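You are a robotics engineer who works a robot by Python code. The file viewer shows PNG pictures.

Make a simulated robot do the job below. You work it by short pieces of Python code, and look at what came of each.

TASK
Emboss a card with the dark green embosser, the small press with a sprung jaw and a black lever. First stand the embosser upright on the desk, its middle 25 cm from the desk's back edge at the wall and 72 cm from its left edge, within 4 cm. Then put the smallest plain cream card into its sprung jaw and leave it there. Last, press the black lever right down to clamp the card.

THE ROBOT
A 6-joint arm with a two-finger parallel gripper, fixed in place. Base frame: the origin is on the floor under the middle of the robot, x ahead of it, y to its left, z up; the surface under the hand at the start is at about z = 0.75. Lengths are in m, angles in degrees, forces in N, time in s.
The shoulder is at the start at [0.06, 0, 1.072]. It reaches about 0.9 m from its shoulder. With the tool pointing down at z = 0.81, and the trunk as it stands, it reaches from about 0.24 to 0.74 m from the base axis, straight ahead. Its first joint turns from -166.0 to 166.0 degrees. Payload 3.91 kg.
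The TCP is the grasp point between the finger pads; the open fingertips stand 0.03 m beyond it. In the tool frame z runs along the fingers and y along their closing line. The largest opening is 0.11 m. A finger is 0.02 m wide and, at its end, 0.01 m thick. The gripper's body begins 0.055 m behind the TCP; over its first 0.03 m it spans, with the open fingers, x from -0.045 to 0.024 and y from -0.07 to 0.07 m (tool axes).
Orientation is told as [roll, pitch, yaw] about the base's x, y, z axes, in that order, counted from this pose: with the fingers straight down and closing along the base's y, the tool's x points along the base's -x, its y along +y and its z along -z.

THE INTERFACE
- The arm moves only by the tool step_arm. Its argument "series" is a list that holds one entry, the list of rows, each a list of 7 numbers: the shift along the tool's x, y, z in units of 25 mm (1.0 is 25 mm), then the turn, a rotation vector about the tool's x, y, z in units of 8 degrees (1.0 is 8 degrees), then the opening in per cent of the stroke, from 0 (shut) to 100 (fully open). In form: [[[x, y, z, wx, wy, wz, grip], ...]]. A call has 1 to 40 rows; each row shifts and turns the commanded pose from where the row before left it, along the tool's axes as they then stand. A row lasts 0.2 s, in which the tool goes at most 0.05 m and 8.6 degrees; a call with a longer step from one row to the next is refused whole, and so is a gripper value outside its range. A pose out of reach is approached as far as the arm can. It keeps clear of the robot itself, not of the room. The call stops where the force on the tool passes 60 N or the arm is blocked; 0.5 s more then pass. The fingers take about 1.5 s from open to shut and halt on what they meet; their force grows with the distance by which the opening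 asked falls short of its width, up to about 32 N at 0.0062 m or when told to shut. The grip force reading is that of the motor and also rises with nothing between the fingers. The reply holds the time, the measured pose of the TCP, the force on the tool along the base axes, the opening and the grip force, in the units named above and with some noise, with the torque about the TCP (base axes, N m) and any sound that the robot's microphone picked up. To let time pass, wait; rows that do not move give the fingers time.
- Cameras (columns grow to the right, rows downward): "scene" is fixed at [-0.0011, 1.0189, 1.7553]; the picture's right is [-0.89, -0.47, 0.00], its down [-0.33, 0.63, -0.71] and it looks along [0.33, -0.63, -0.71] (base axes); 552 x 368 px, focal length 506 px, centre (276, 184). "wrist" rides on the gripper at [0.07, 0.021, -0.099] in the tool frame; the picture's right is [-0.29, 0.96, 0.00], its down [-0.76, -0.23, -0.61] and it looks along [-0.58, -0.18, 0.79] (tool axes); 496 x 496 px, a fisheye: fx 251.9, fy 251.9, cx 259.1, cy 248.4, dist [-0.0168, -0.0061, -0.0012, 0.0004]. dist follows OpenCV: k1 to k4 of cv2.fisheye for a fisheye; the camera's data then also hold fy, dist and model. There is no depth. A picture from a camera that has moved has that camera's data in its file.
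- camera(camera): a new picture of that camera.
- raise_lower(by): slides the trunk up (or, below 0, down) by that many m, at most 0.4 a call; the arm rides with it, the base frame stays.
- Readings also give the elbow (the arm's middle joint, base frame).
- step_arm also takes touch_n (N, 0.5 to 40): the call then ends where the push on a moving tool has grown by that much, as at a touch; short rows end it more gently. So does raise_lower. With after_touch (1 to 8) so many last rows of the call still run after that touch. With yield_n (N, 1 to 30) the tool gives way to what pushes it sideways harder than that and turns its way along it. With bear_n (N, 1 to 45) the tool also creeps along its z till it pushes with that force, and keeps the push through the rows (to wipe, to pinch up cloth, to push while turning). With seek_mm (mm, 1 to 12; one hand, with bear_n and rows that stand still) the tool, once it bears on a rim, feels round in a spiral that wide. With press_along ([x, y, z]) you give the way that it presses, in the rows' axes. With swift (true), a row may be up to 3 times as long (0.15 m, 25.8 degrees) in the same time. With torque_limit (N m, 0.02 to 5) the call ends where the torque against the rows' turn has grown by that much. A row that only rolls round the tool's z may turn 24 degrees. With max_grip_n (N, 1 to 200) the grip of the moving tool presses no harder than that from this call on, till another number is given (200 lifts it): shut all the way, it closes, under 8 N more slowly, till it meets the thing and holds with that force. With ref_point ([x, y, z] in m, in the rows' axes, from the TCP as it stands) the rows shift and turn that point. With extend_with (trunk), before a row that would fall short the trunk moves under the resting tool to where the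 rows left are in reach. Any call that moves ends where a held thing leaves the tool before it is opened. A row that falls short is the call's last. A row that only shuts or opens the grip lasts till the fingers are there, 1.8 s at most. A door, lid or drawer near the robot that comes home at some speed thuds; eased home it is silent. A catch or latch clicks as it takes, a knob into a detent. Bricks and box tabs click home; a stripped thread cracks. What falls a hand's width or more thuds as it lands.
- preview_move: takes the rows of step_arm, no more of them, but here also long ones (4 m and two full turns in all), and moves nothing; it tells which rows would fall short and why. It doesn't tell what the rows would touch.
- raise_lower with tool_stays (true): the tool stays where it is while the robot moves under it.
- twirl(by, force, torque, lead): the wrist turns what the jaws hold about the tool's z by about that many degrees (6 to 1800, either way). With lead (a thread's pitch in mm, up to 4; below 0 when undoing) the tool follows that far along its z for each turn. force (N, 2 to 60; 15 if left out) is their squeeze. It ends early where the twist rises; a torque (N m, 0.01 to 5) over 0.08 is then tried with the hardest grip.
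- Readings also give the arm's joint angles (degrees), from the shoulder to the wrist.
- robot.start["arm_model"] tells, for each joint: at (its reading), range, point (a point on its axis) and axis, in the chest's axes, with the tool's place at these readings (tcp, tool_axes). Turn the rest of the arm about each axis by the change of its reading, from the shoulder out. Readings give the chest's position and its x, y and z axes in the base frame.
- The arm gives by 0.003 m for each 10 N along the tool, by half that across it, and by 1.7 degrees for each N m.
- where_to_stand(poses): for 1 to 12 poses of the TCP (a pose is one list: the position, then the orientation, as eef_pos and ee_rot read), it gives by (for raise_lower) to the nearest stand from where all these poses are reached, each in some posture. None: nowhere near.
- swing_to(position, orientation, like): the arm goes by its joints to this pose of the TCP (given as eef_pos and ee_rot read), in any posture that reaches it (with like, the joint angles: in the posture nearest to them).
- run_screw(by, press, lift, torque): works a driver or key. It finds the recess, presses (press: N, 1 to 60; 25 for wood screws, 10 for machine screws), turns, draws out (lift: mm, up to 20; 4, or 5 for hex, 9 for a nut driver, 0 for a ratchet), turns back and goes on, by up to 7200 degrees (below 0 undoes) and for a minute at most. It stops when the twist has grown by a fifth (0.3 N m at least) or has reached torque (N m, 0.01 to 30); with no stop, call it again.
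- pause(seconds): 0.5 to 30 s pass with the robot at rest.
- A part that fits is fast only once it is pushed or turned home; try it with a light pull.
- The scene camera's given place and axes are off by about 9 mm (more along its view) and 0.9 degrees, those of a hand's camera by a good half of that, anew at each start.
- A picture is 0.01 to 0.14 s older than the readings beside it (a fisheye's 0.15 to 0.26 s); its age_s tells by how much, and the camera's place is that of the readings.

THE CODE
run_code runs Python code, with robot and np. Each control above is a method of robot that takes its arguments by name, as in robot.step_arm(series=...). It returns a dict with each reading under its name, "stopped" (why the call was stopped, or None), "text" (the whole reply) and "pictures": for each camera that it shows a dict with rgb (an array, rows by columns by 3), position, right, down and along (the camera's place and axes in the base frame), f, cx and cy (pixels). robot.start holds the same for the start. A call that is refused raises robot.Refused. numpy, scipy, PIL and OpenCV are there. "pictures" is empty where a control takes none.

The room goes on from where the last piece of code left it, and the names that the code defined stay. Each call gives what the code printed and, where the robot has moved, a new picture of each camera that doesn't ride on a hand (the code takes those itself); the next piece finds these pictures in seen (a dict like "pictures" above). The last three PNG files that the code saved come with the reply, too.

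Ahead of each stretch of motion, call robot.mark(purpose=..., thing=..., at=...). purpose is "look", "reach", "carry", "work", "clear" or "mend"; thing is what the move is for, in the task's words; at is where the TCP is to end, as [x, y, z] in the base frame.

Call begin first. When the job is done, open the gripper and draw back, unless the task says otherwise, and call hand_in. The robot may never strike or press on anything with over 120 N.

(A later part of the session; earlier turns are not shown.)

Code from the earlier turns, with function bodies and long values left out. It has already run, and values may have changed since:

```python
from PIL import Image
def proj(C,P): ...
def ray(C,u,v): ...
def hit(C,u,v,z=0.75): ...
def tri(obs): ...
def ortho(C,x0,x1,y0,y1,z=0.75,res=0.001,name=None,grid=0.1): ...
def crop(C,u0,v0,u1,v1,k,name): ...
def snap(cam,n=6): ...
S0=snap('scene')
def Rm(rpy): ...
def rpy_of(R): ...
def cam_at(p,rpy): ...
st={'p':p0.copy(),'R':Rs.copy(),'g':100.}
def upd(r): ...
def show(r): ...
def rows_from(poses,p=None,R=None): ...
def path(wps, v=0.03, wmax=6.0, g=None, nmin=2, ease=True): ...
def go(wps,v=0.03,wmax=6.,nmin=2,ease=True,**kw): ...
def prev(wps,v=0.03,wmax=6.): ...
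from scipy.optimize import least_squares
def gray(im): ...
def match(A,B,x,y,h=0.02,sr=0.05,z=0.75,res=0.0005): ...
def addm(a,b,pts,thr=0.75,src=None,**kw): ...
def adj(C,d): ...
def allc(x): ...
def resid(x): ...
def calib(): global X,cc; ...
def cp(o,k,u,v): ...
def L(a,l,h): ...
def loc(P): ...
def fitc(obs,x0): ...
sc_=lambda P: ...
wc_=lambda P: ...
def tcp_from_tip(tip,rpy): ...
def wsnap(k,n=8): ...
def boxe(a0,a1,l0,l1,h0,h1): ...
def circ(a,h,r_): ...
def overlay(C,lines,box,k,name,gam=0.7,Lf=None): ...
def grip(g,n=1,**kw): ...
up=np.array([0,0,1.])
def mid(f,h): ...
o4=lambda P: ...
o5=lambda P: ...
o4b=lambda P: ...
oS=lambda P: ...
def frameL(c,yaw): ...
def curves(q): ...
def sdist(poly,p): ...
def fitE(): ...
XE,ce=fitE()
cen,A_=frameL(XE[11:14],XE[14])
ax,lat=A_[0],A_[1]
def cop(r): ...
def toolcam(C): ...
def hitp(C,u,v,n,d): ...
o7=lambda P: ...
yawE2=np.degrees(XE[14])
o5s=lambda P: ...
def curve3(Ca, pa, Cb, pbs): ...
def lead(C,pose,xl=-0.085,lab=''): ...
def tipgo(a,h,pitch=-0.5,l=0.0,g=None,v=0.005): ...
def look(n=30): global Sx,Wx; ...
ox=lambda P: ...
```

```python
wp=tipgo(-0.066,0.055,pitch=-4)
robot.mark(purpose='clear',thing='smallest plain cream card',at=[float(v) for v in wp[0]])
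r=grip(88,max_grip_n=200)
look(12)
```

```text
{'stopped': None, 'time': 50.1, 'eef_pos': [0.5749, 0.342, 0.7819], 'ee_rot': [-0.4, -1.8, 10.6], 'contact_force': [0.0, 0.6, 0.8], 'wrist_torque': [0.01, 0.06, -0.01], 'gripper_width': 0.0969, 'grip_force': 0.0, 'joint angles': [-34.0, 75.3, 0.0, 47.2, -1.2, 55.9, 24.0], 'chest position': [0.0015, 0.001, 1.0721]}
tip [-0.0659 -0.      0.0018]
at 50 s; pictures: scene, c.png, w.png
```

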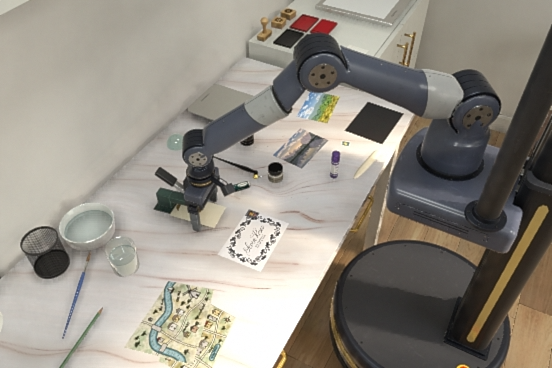

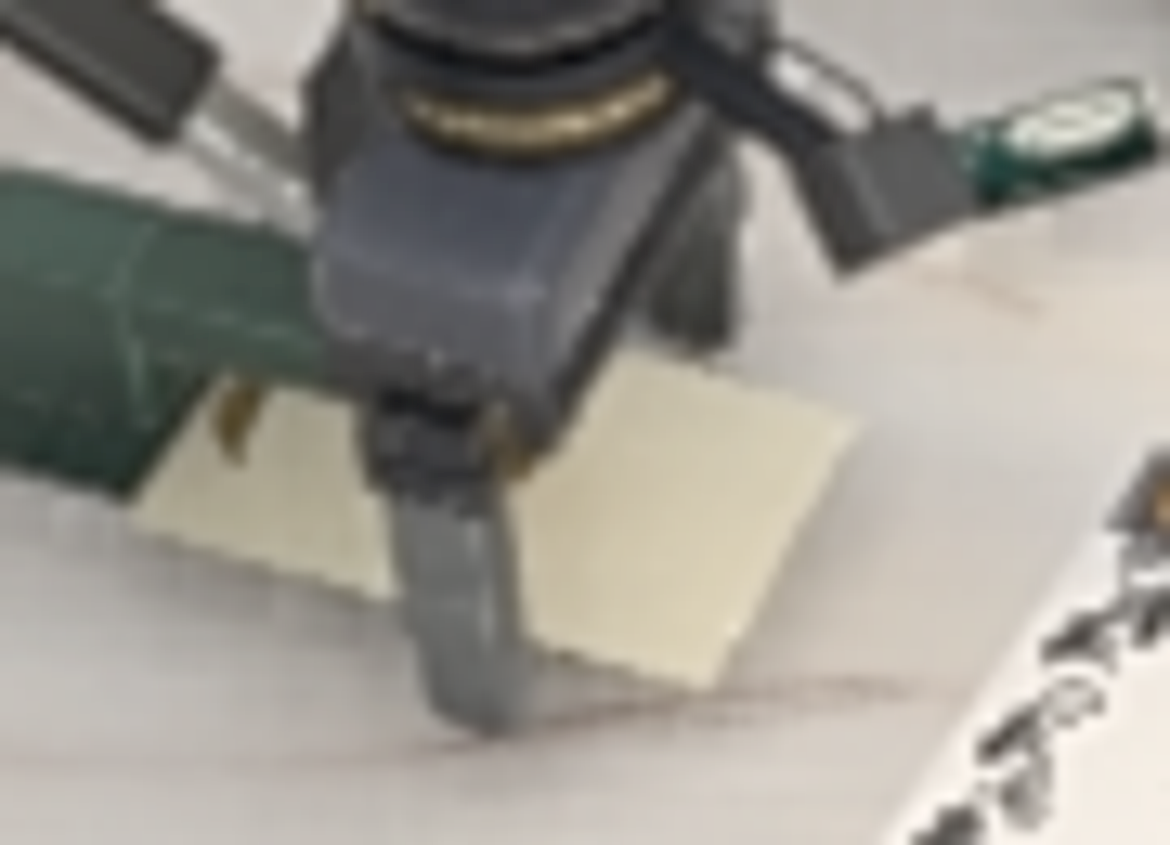

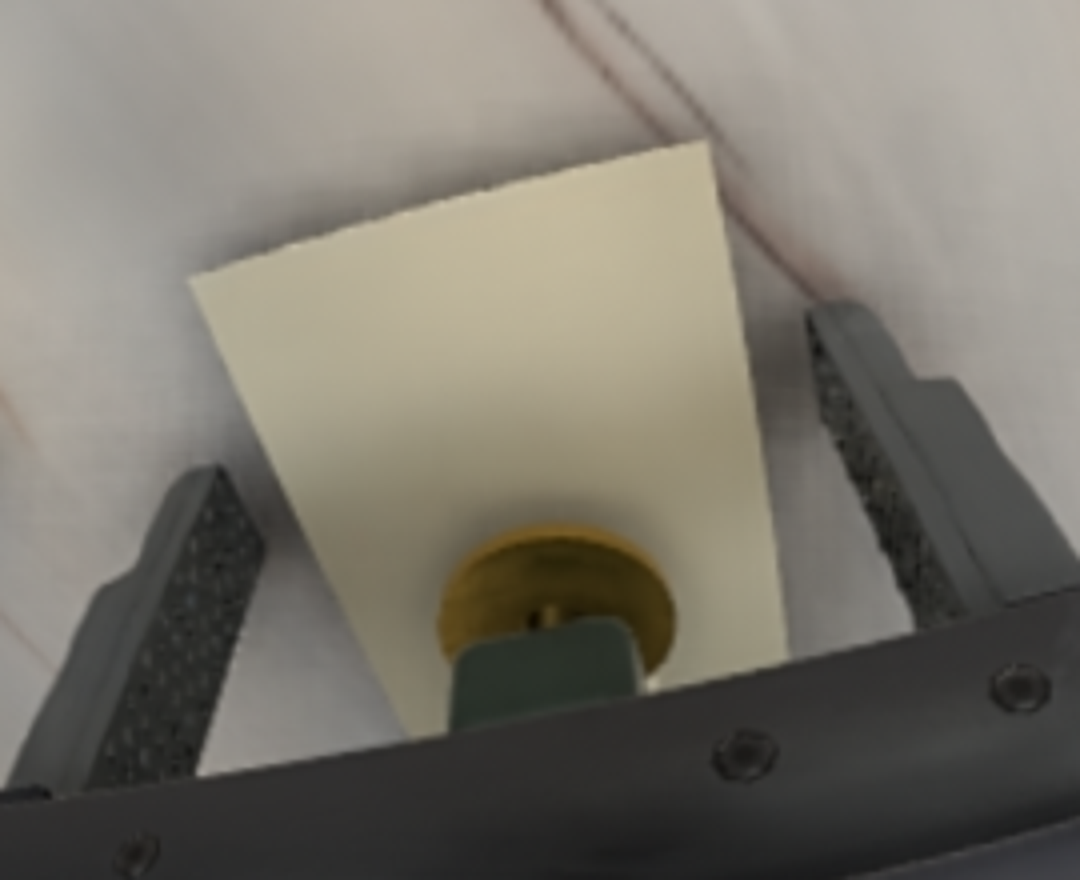

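```python
pin=np.array([-0.0365,0.063]); TAU=17.
def levtip(th,s=0.091,off=0.):
    t=np.radians(th); e=np.array([np.cos(t),np.sin(t)]); n=np.array([-e[1],e[0]])
    return pin+s*e+(0.0072+0.01*abs(np.sin(t-np.radians(TAU)))+off)*n
wpre=tipgo(*levtip(32,off=0.012),pitch=-TAU,g=0)
wps=[tipgo(-0.066,0.045,pitch=-3,g=88),tipgo(-0.058,0.105,pitch=-8,g=50),tipgo(-0.015,0.142,pitch=-14,g=5),wpre]
prev(wps+[tipgo(*levtip(-8),pitch=-TAU)],v=0.018)
robot.mark(purpose='reach',thing='black lever',at=[float(v) for v in wpre[0]])
r=go(wps,v=0.018)
def look2(n=16):
    global Sx,Wx
    Sx=dict(ce['S']); Sx['rgb']=snap('scene',n)['rgb']; Wx=adj(snap('wrist',6),X[:6])
    overlay(Sx,[],(135,140,240,235),10,'c.png',gam=0.8); overlay(Wx,[],(130,30,400,330),3,'w.png',gam=0.7)
    t=loc(st['p']+0.03*st['R'][:,2]); print('tip',t)
look2()
```

```text
18 every row is in reach
{'stopped': None, 'time': 53.3, 'eef_pos': [0.6615, 0.3566, 0.9098], 'ee_rot': [0.1, -17.2, 10.4], 'contact_force': [-0.1, -0.9, -0.7], 'wrist_torque': [-0.02, 0.0, 0.01], 'gripper_width': 0.0, 'grip_force': 24.6, 'joint angles': [-32.5, 68.6, 0.0, 38.4, -7.5, 57.1, 25.2], 'chest position': [0.0016, 0.0009, 1.0721]}
tip [ 0.0299 -0.0013  0.131 ]
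at 53 s; pictures: scene, c.png, w.png
```

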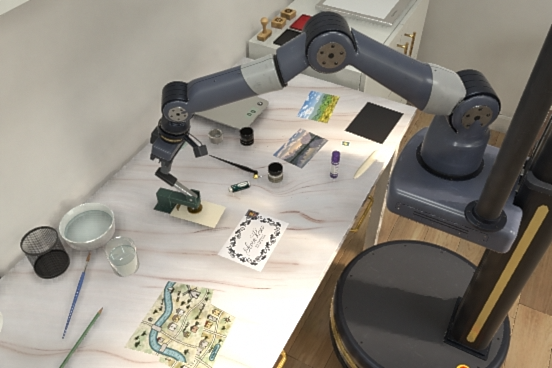

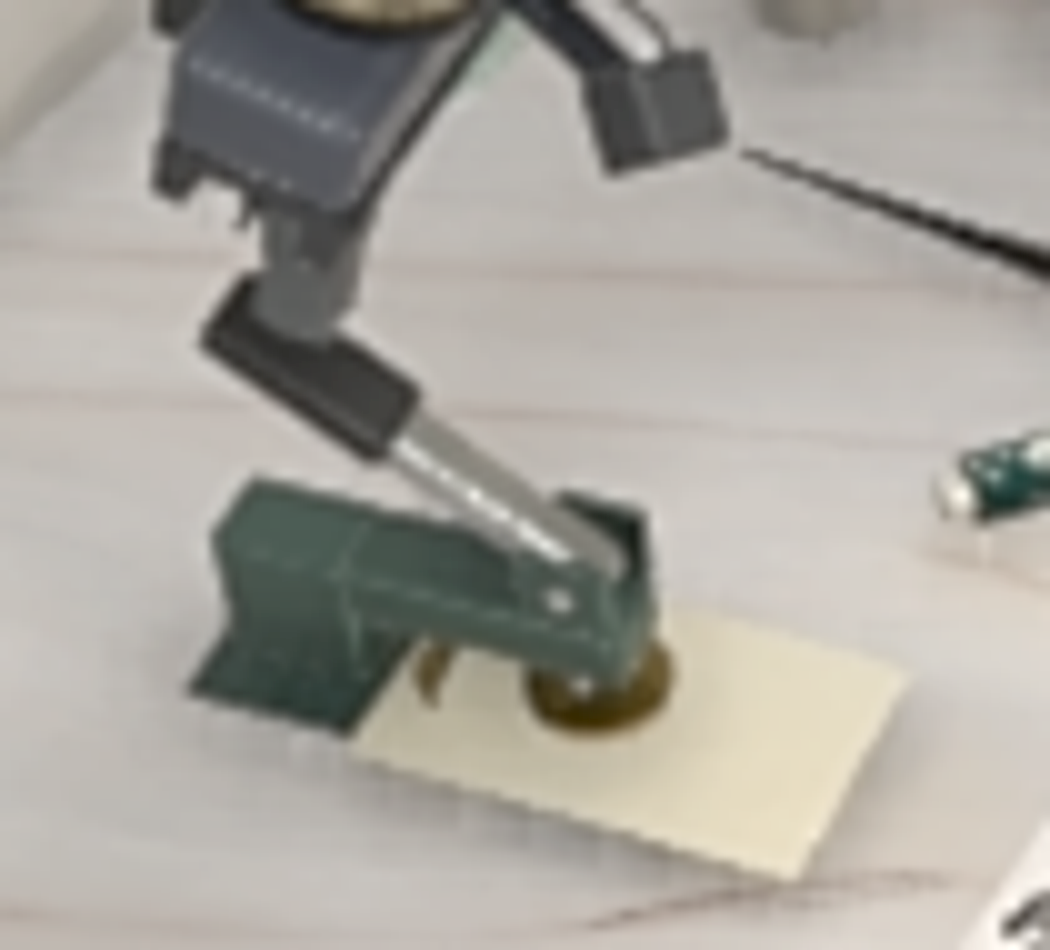

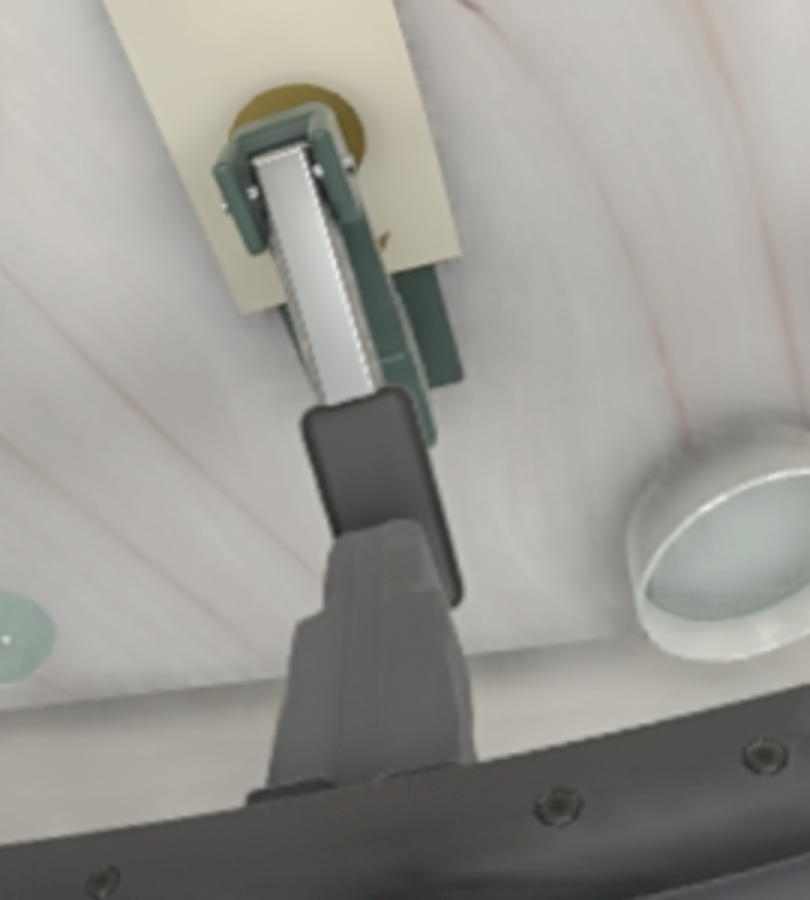

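```python
robot.mark(purpose='work',thing='black lever',at=[float(v) for v in tipgo(*levtip(-2),pitch=-TAU)[0]])
wps=[tipgo(*levtip(t),pitch=-TAU,g=0) for t in (32,26,20,14,9)]
r=go(wps,v=0.005,ease=False,touch_n=30)
cmd=(np.array(wps[-1][0]),Rm(wps[-1][1]))
look2()
def levang():
    t=loc(st['p']+0.03*st['R'][:,2]); o=least_squares(lambda x:(levtip(x[0],x[1])-t[[0,2]])*1000,[10,0.09]); print('lever angle, s',o.x.round(4))
levang()
```

```text
{'stopped': None, 'time': 55.9, 'eef_pos': [0.68, 0.3624, 0.8707], 'ee_rot': [0.0, -17.0, 10.5], 'contact_force': [-6.8, -3.3, 11.8], 'wrist_torque': [-0.11, 0.25, -0.02], 'gripper_width': 0.0, 'grip_force': 24.8, 'joint angles': [-32.0, 76.4, 0.0, 29.4, -7.2, 58.6, 24.4], 'chest position': [-0.0007, 0.0012, 1.072]}
tip [0.049  0.001  0.0919]
lever angle, s [13.7376  0.0899]
at 56 s; pictures: scene, c.png, w.png
```

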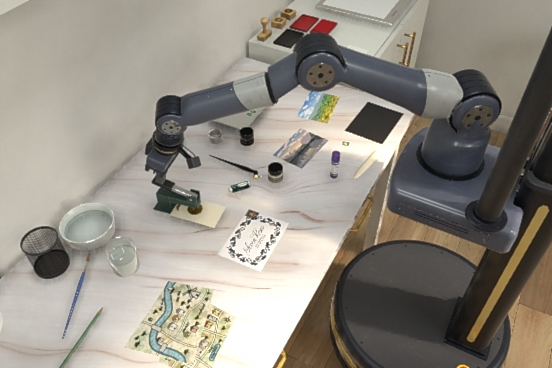

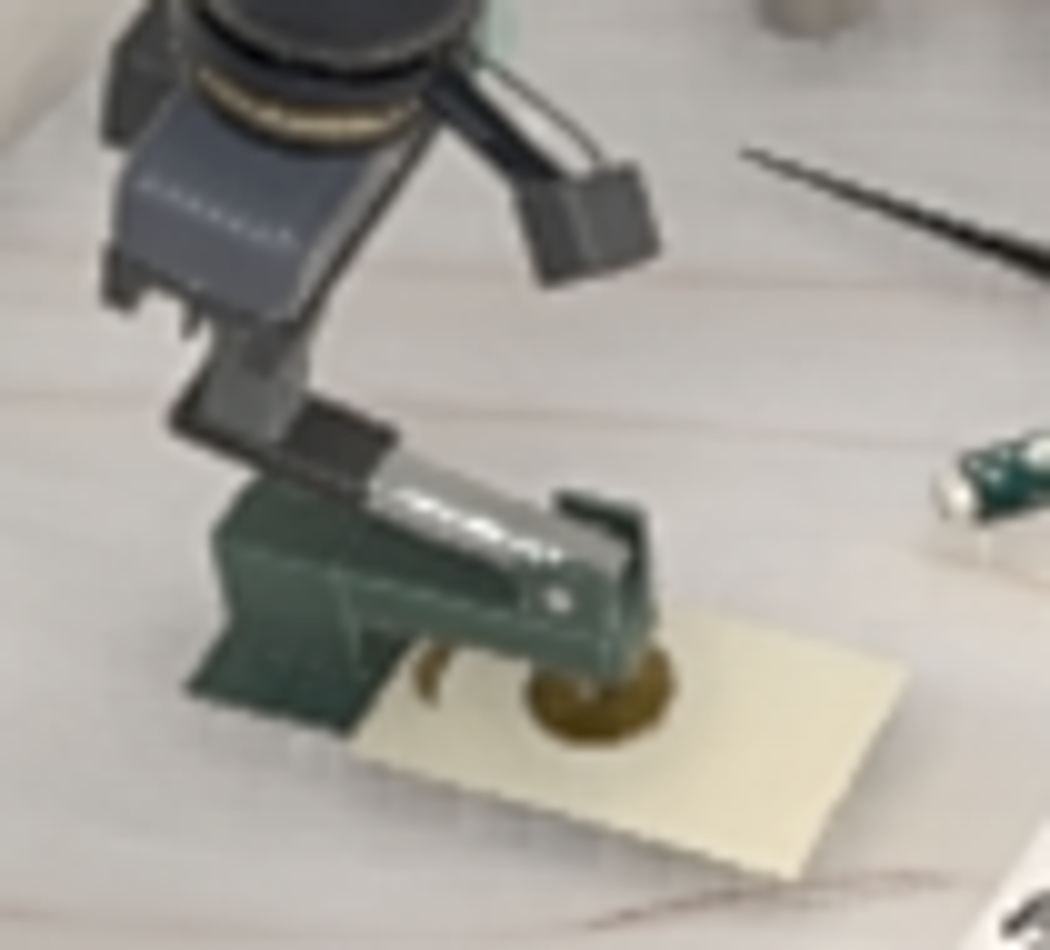

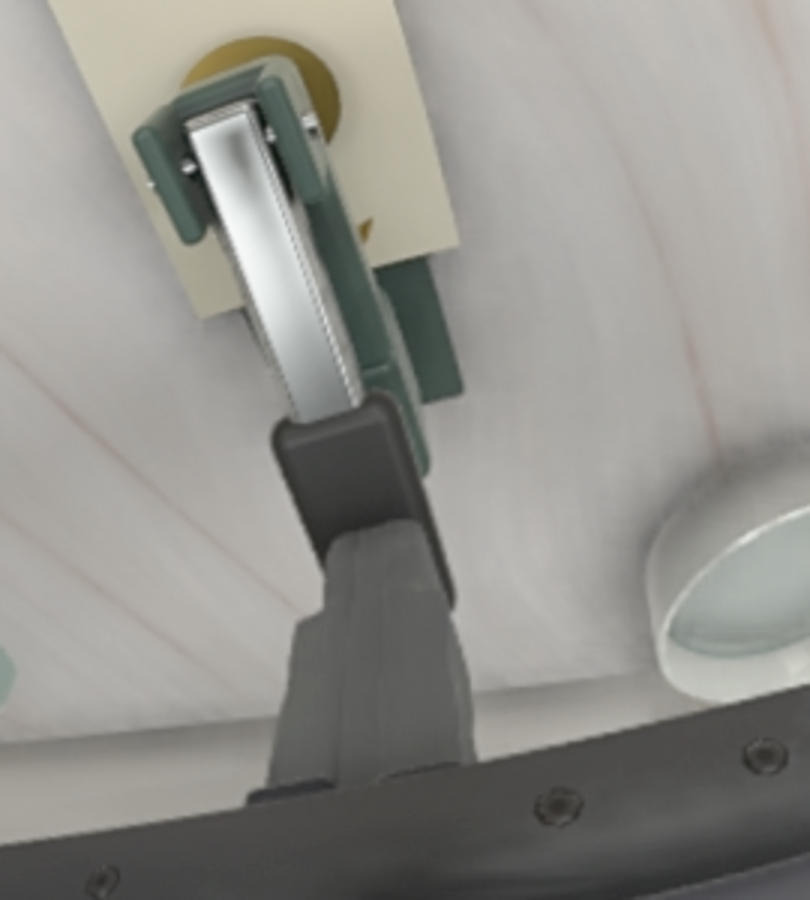

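```python
r=go([(st['p']-0.021*up+0.001*ax-0.0007*lat,st['R'])],v=0.004,ease=False,touch_n=22)
look2(); levang()
```

```text
{'stopped': None, 'time': 57.4, 'eef_pos': [0.6839, 0.3625, 0.856], 'ee_rot': [0.3, -17.9, 10.6], 'contact_force': [-1.7, 0.0, 20.6], 'wrist_torque': [-0.03, 0.05, -0.01], 'gripper_width': 0.0, 'grip_force': 25.0, 'joint angles': [-31.9, 77.8, 0.0, 29.2, -7.4, 56.5, 24.6], 'chest position': [-0.0006, 0.0012, 1.072]}
tip [0.0533 0.0006 0.0773]
lever angle, s [2.9726 0.0904]
at 57 s; pictures: scene, c.png, w.png
```

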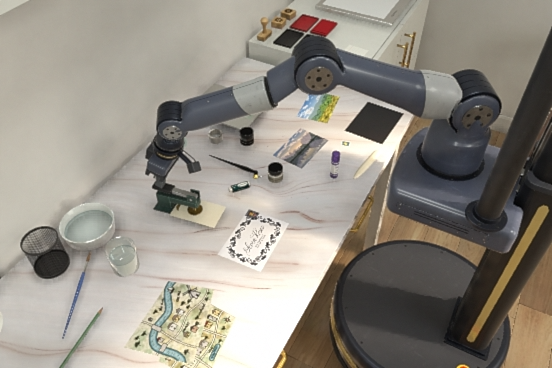

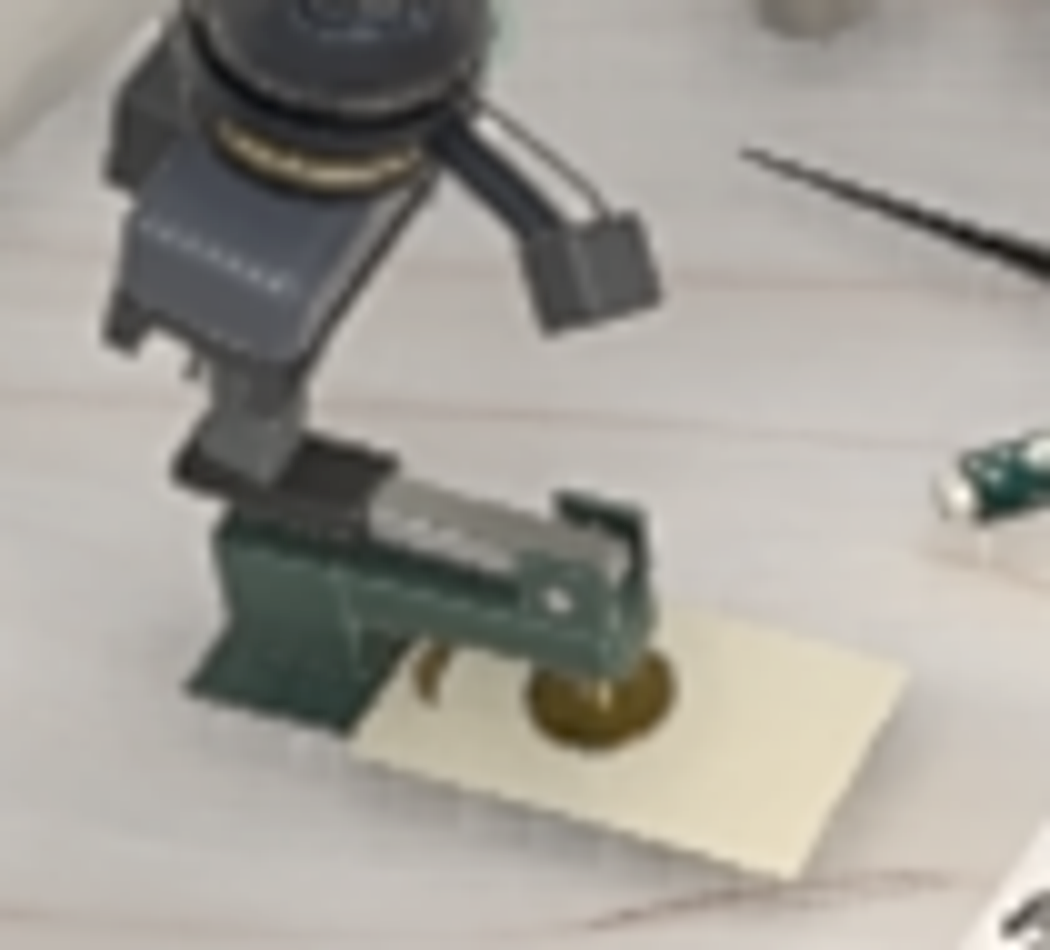

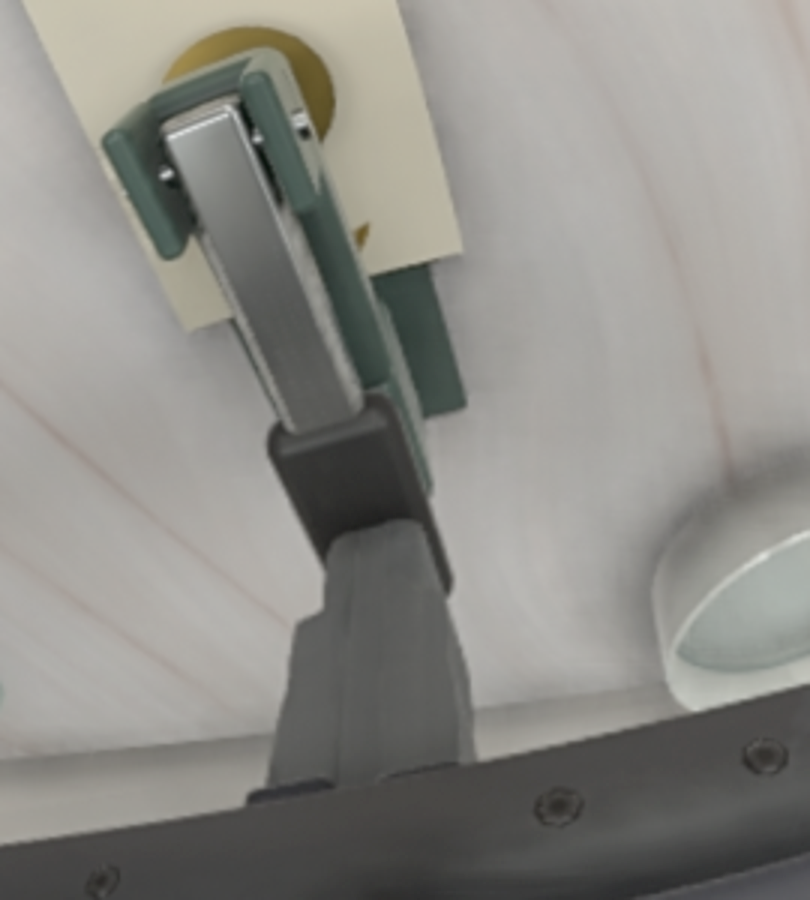

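```python
r=go([(st['p']-0.013*up,st['R'])],v=0.0026,ease=False,touch_n=20)
look2(); levang()
```

```text
{'stopped': None, 'time': 58.8, 'eef_pos': [0.6836, 0.3628, 0.852], 'ee_rot': [0.3, -18.3, 10.3], 'contact_force': [-3.0, -3.0, 34.5], 'wrist_torque': [-0.12, 0.1, -0.02], 'gripper_width': 0.0, 'grip_force': 25.3, 'joint angles': [-31.9, 78.5, 0.0, 29.0, -7.6, 55.7, 24.8], 'chest position': [-0.0012, -0.0001, 1.0728]}
tip [0.0533 0.0009 0.0734]
lever angle, s [0.1973 0.0898]
at 59 s; pictures: scene, c.png, w.png
```

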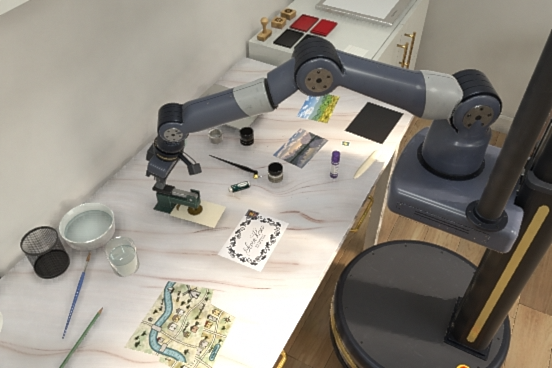

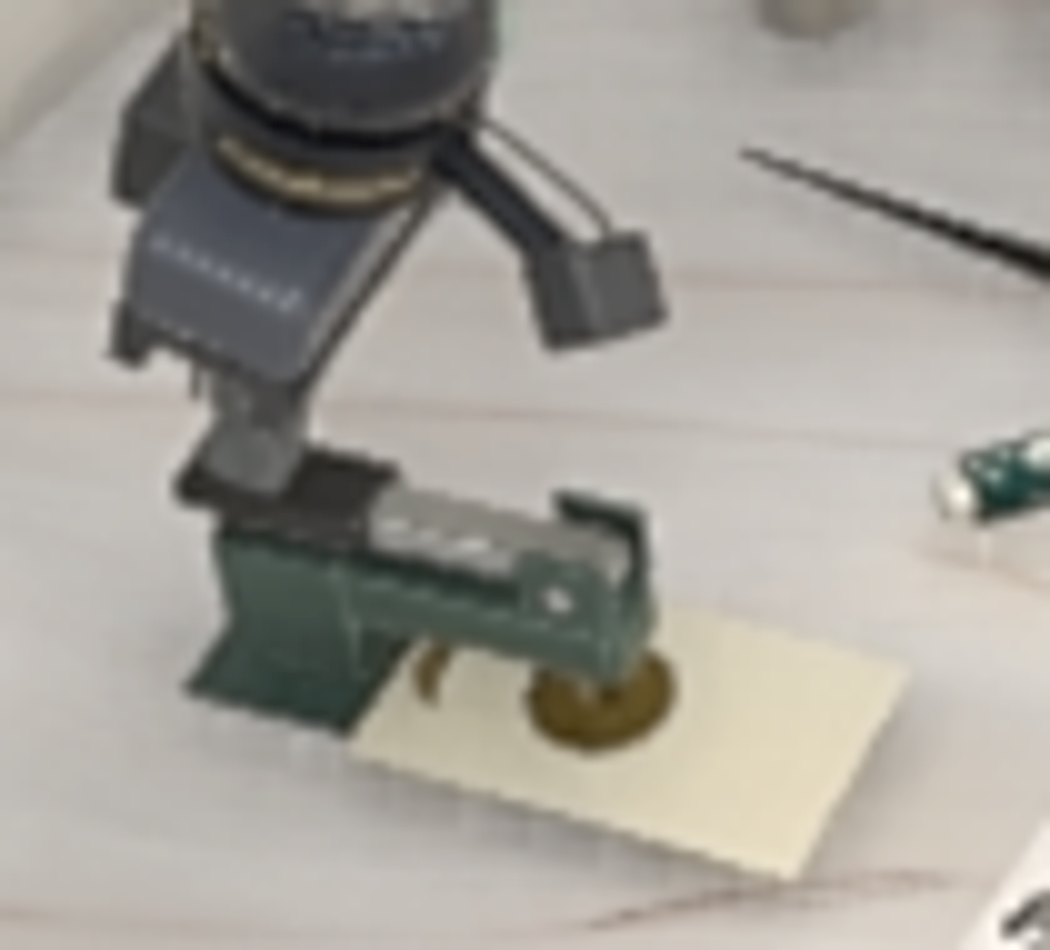

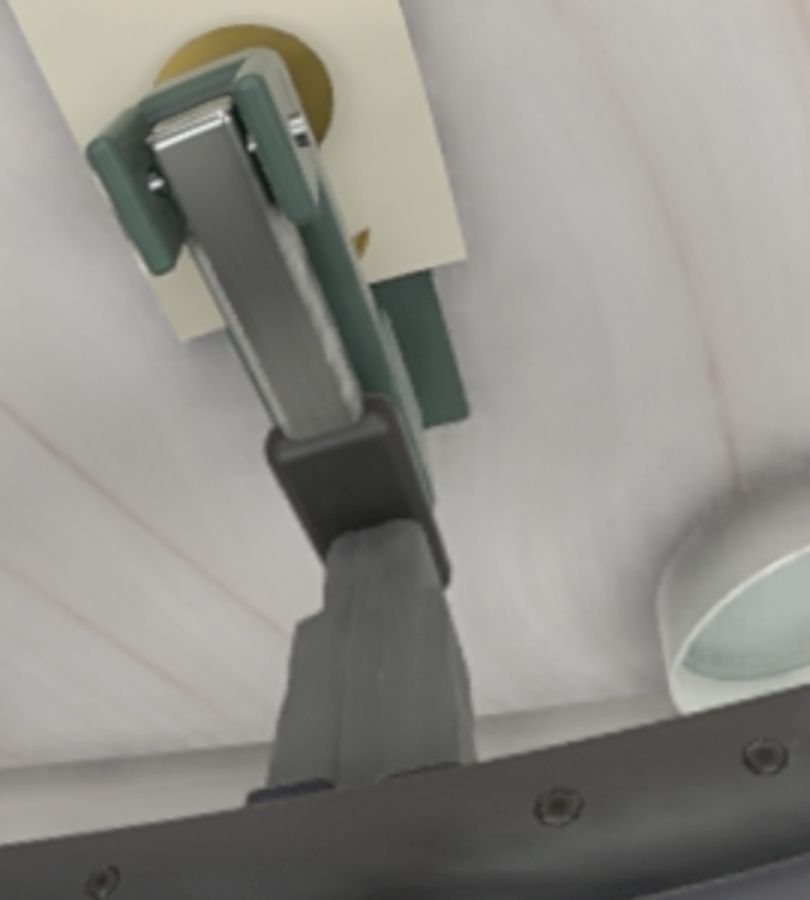

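```python
ps=path([(st['p']-0.006*up,st['R'])],v=0.002,ease=False); ps+=[ps[-1]]*5
r=robot.step_arm(series=[rows_from(ps)]); upd(r); show(r)
look2(); levang()
```

```text
{'stopped': None, 'time': 60.7, 'eef_pos': [0.6836, 0.3629, 0.8519], 'ee_rot': [0.3, -18.4, 10.5], 'contact_force': [-4.0, -4.9, 42.8], 'wrist_torque': [-0.14, 0.15, 0.0], 'gripper_width': 0.0, 'grip_force': 25.3, 'joint angles': [-32.0, 78.6, 0.0, 29.0, -7.7, 55.5, 24.9], 'chest position': [-0.0017, 0.0004, 1.072]}
tip [0.0533 0.001  0.0733]
lever angle, s [0.1259 0.0898]
at 61 s; pictures: scene, c.png, w.png
```

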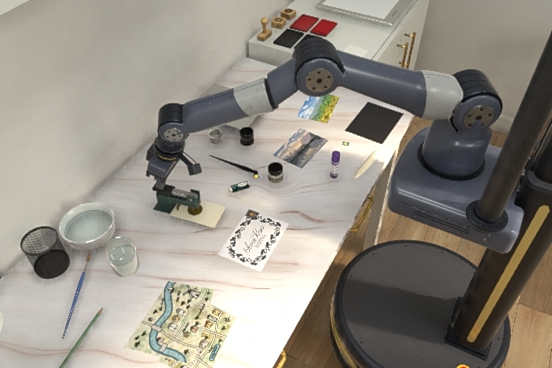

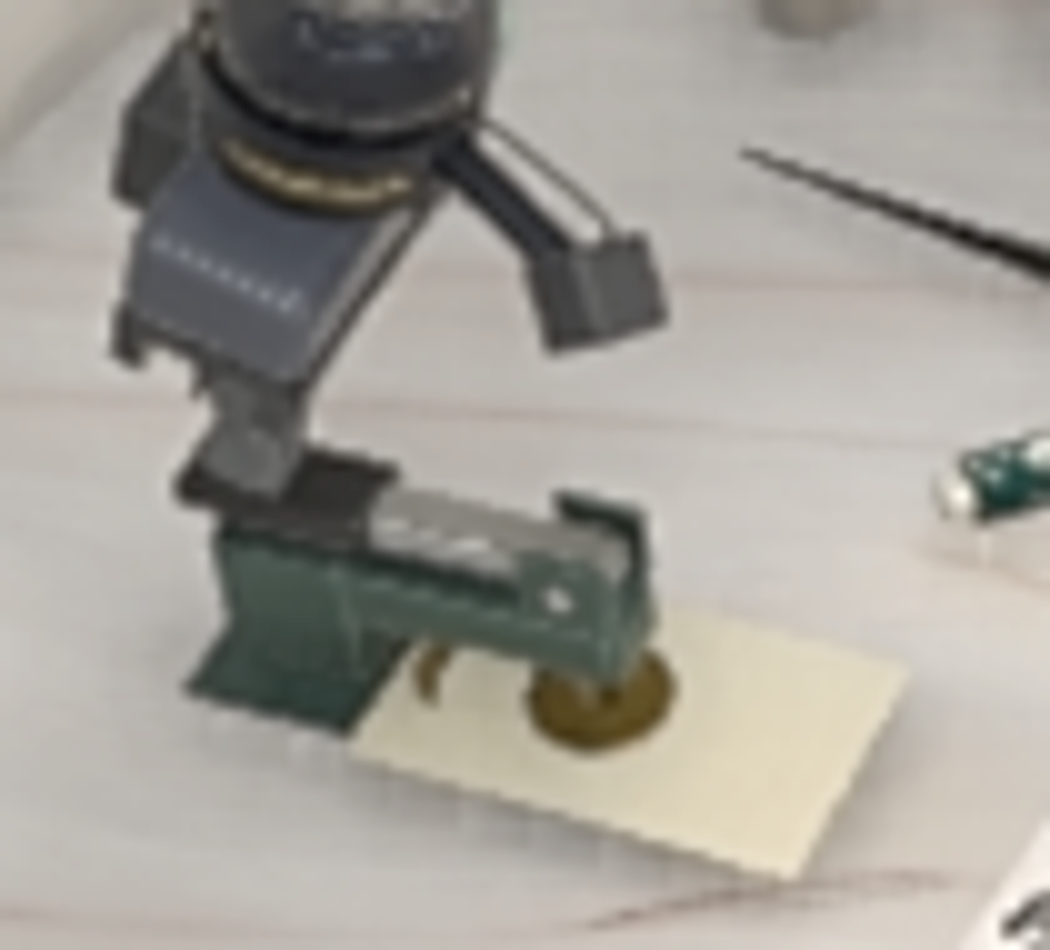

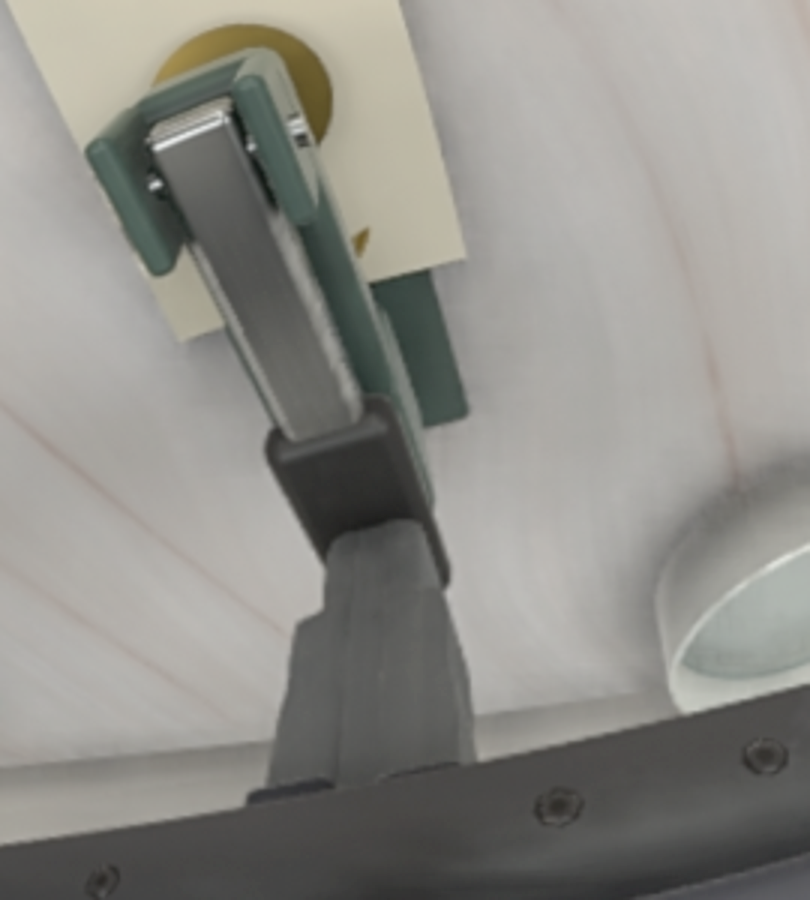

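```python
st['p']=cmd[0]-0.040*up+0.001*ax-0.0007*lat; st['R']=cmd[1]
endp=np.array([0.53,0.33,1.01])
robot.mark(purpose='clear',thing='black lever',at=[float(v) for v in endp])
ps=path([tipgo(0.053,0.066,pitch=-TAU,g=0),tipgo(0.0505,0.086,pitch=-TAU)]+[tipgo(*levtip(t,s=0.090),pitch=-TAU) for t in (20,32)]+[tipgo(*levtip(32,off=0.012),pitch=-TAU)],v=0.008,ease=False)
sv=dict(st); st['p'],st['R']=ps[-1][0],ps[-1][1]
ps2=path([tipgo(0.005,0.17,pitch=-TAU,g=15),(endp,(0,-12,yawE2),100)],v=0.025); st.update(sv)
r=robot.step_arm(series=[rows_from(ps+ps2)]); upd(r); st['g']=100; show(r)
Sf=dict(cc['S']); Sf['rgb']=snap('scene',12)['rgb']; Wf=adj(snap('wrist',8),X[:6])
overlay(Sf,[],(135,140,240,235),10,'c.png',gam=0.8); crop(Wf,0,0,496,496,2,'w.png')
Image.fromarray(np.hstack([S0['rgb'],Sf['rgb']])).resize((1656,552),Image.LANCZOS).save('cmp.png')
o10=lambda P:[cp((135,140),10,*p) for p in P]
print('base back corner',loc(hit(ce['S'],*o10([(183,692)])[0],cen[2]+0.002)))
```

```text
{'stopped': None, 'time': 65.4, 'eef_pos': [0.5286, 0.3319, 1.0098], 'ee_rot': [0.1, -12.1, 10.6], 'contact_force': [-0.7, 0.3, 0.3], 'wrist_torque': [0.0, 0.01, 0.01], 'gripper_width': 0.11, 'grip_force': 0.0, 'joint angles': [-37.1, 43.6, 0.0, 66.9, -6.2, 58.7, 29.3], 'chest position': [0.0011, 0.0017, 1.0723]}
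base back corner [0.0757 0.0262 0.002 ]
at 65 s; pictures: scene, c.png, w.png, cmp.png
```

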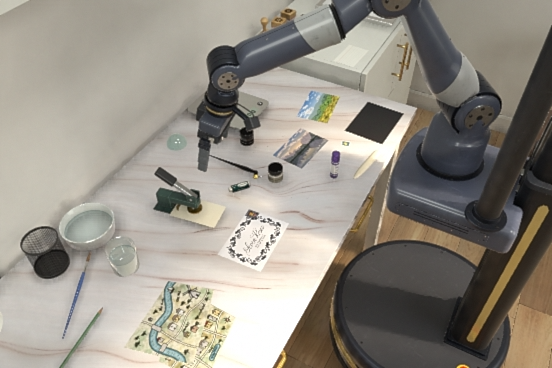

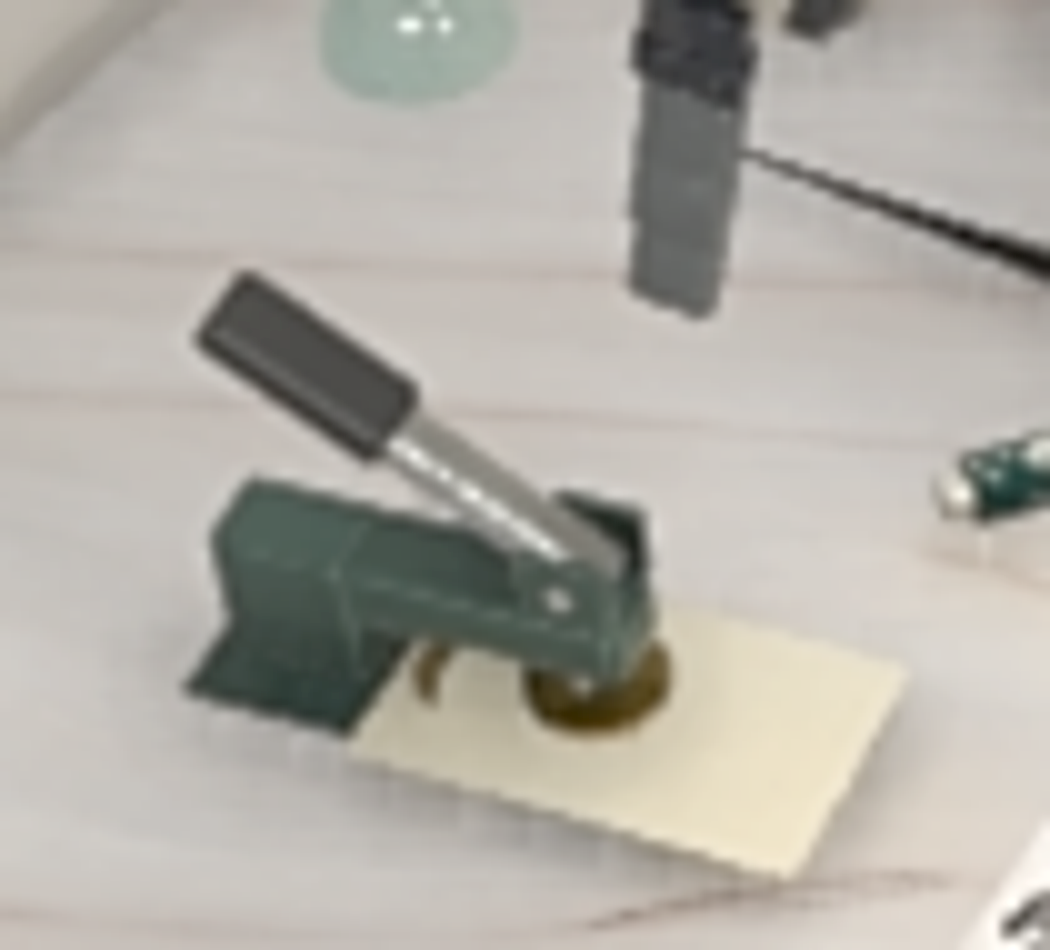

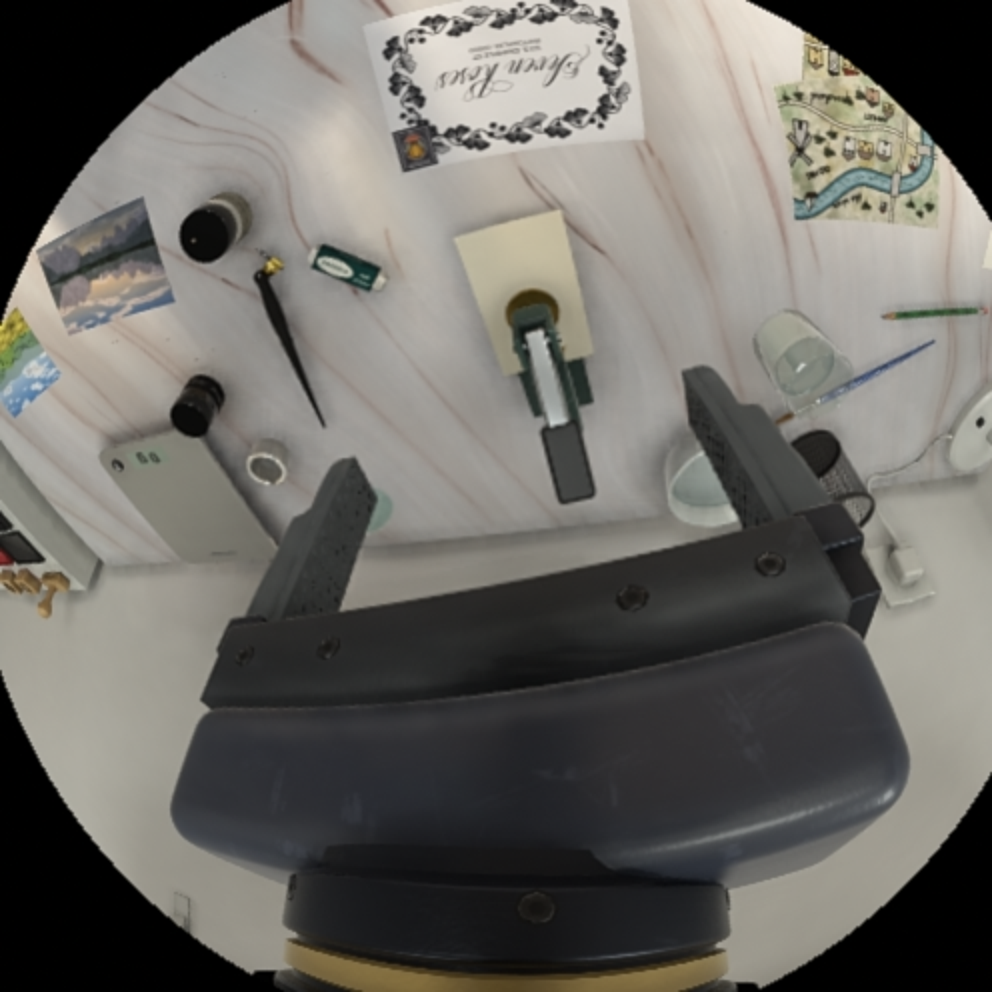

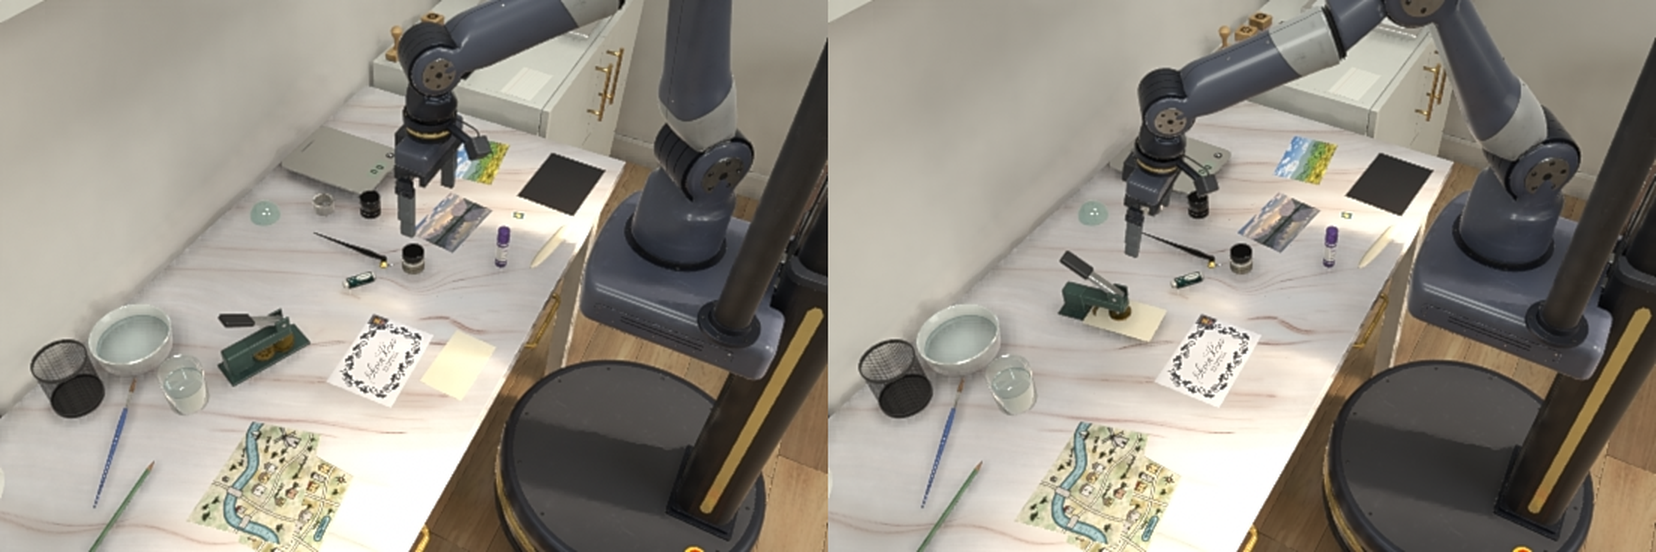

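```python
ortho(Wf,0.48,0.96,0.1,0.62,z=0.75,res=0.0006,grid=0.05,name='o1.png')
ortho(cc['W1'],0.2,0.62,0.78,1.25,z=0.75,res=0.0006,grid=0.05,name='o2.png')
print(cen+0.001*ax)
```

```text
[0.64161428 0.35421144 0.7501339 ]
at 65 s; pictures: o1.png, o2.png
```

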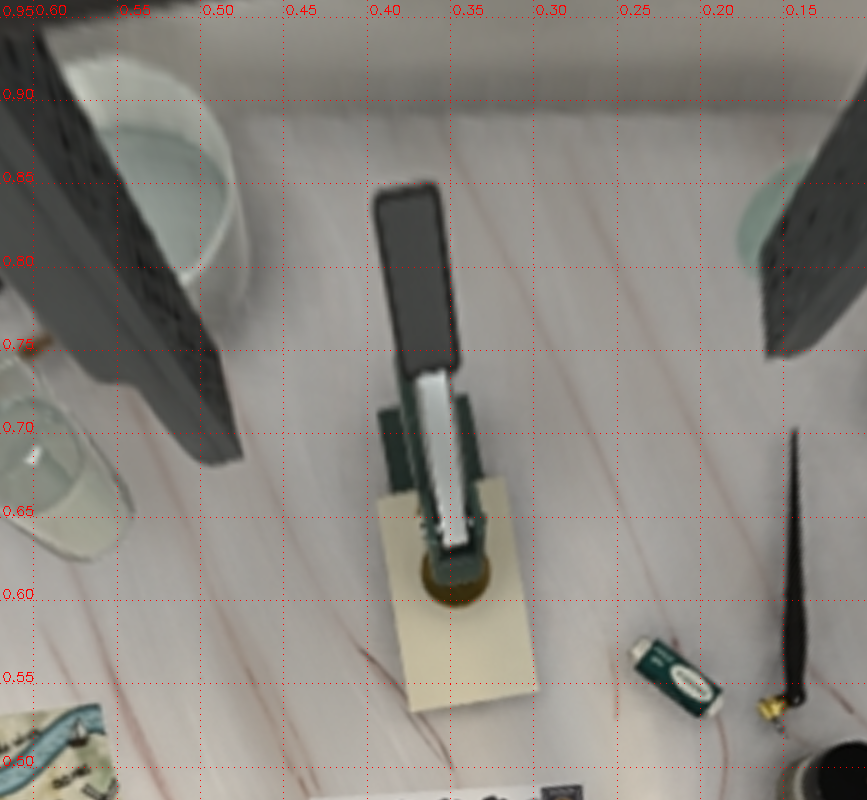

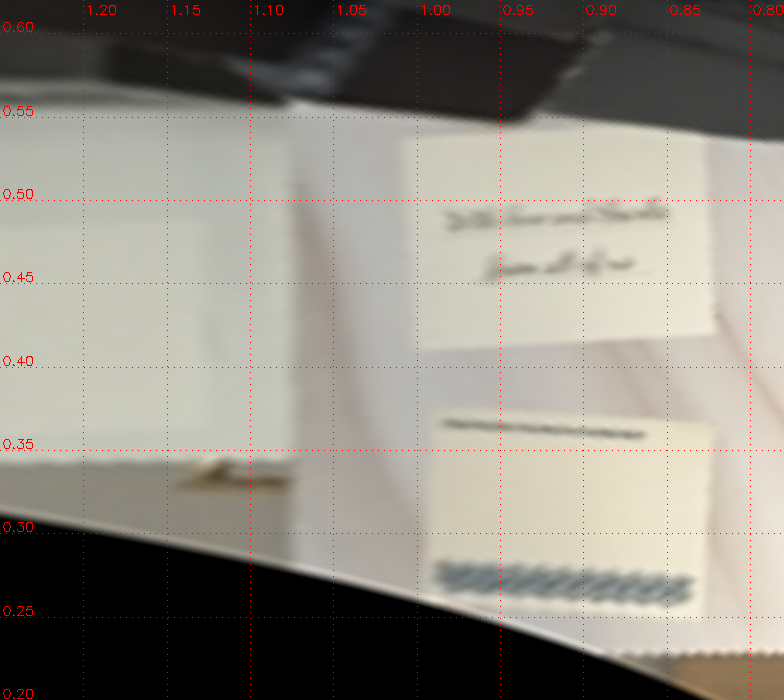

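Request:
hand_in()

```text
Handed in.
```

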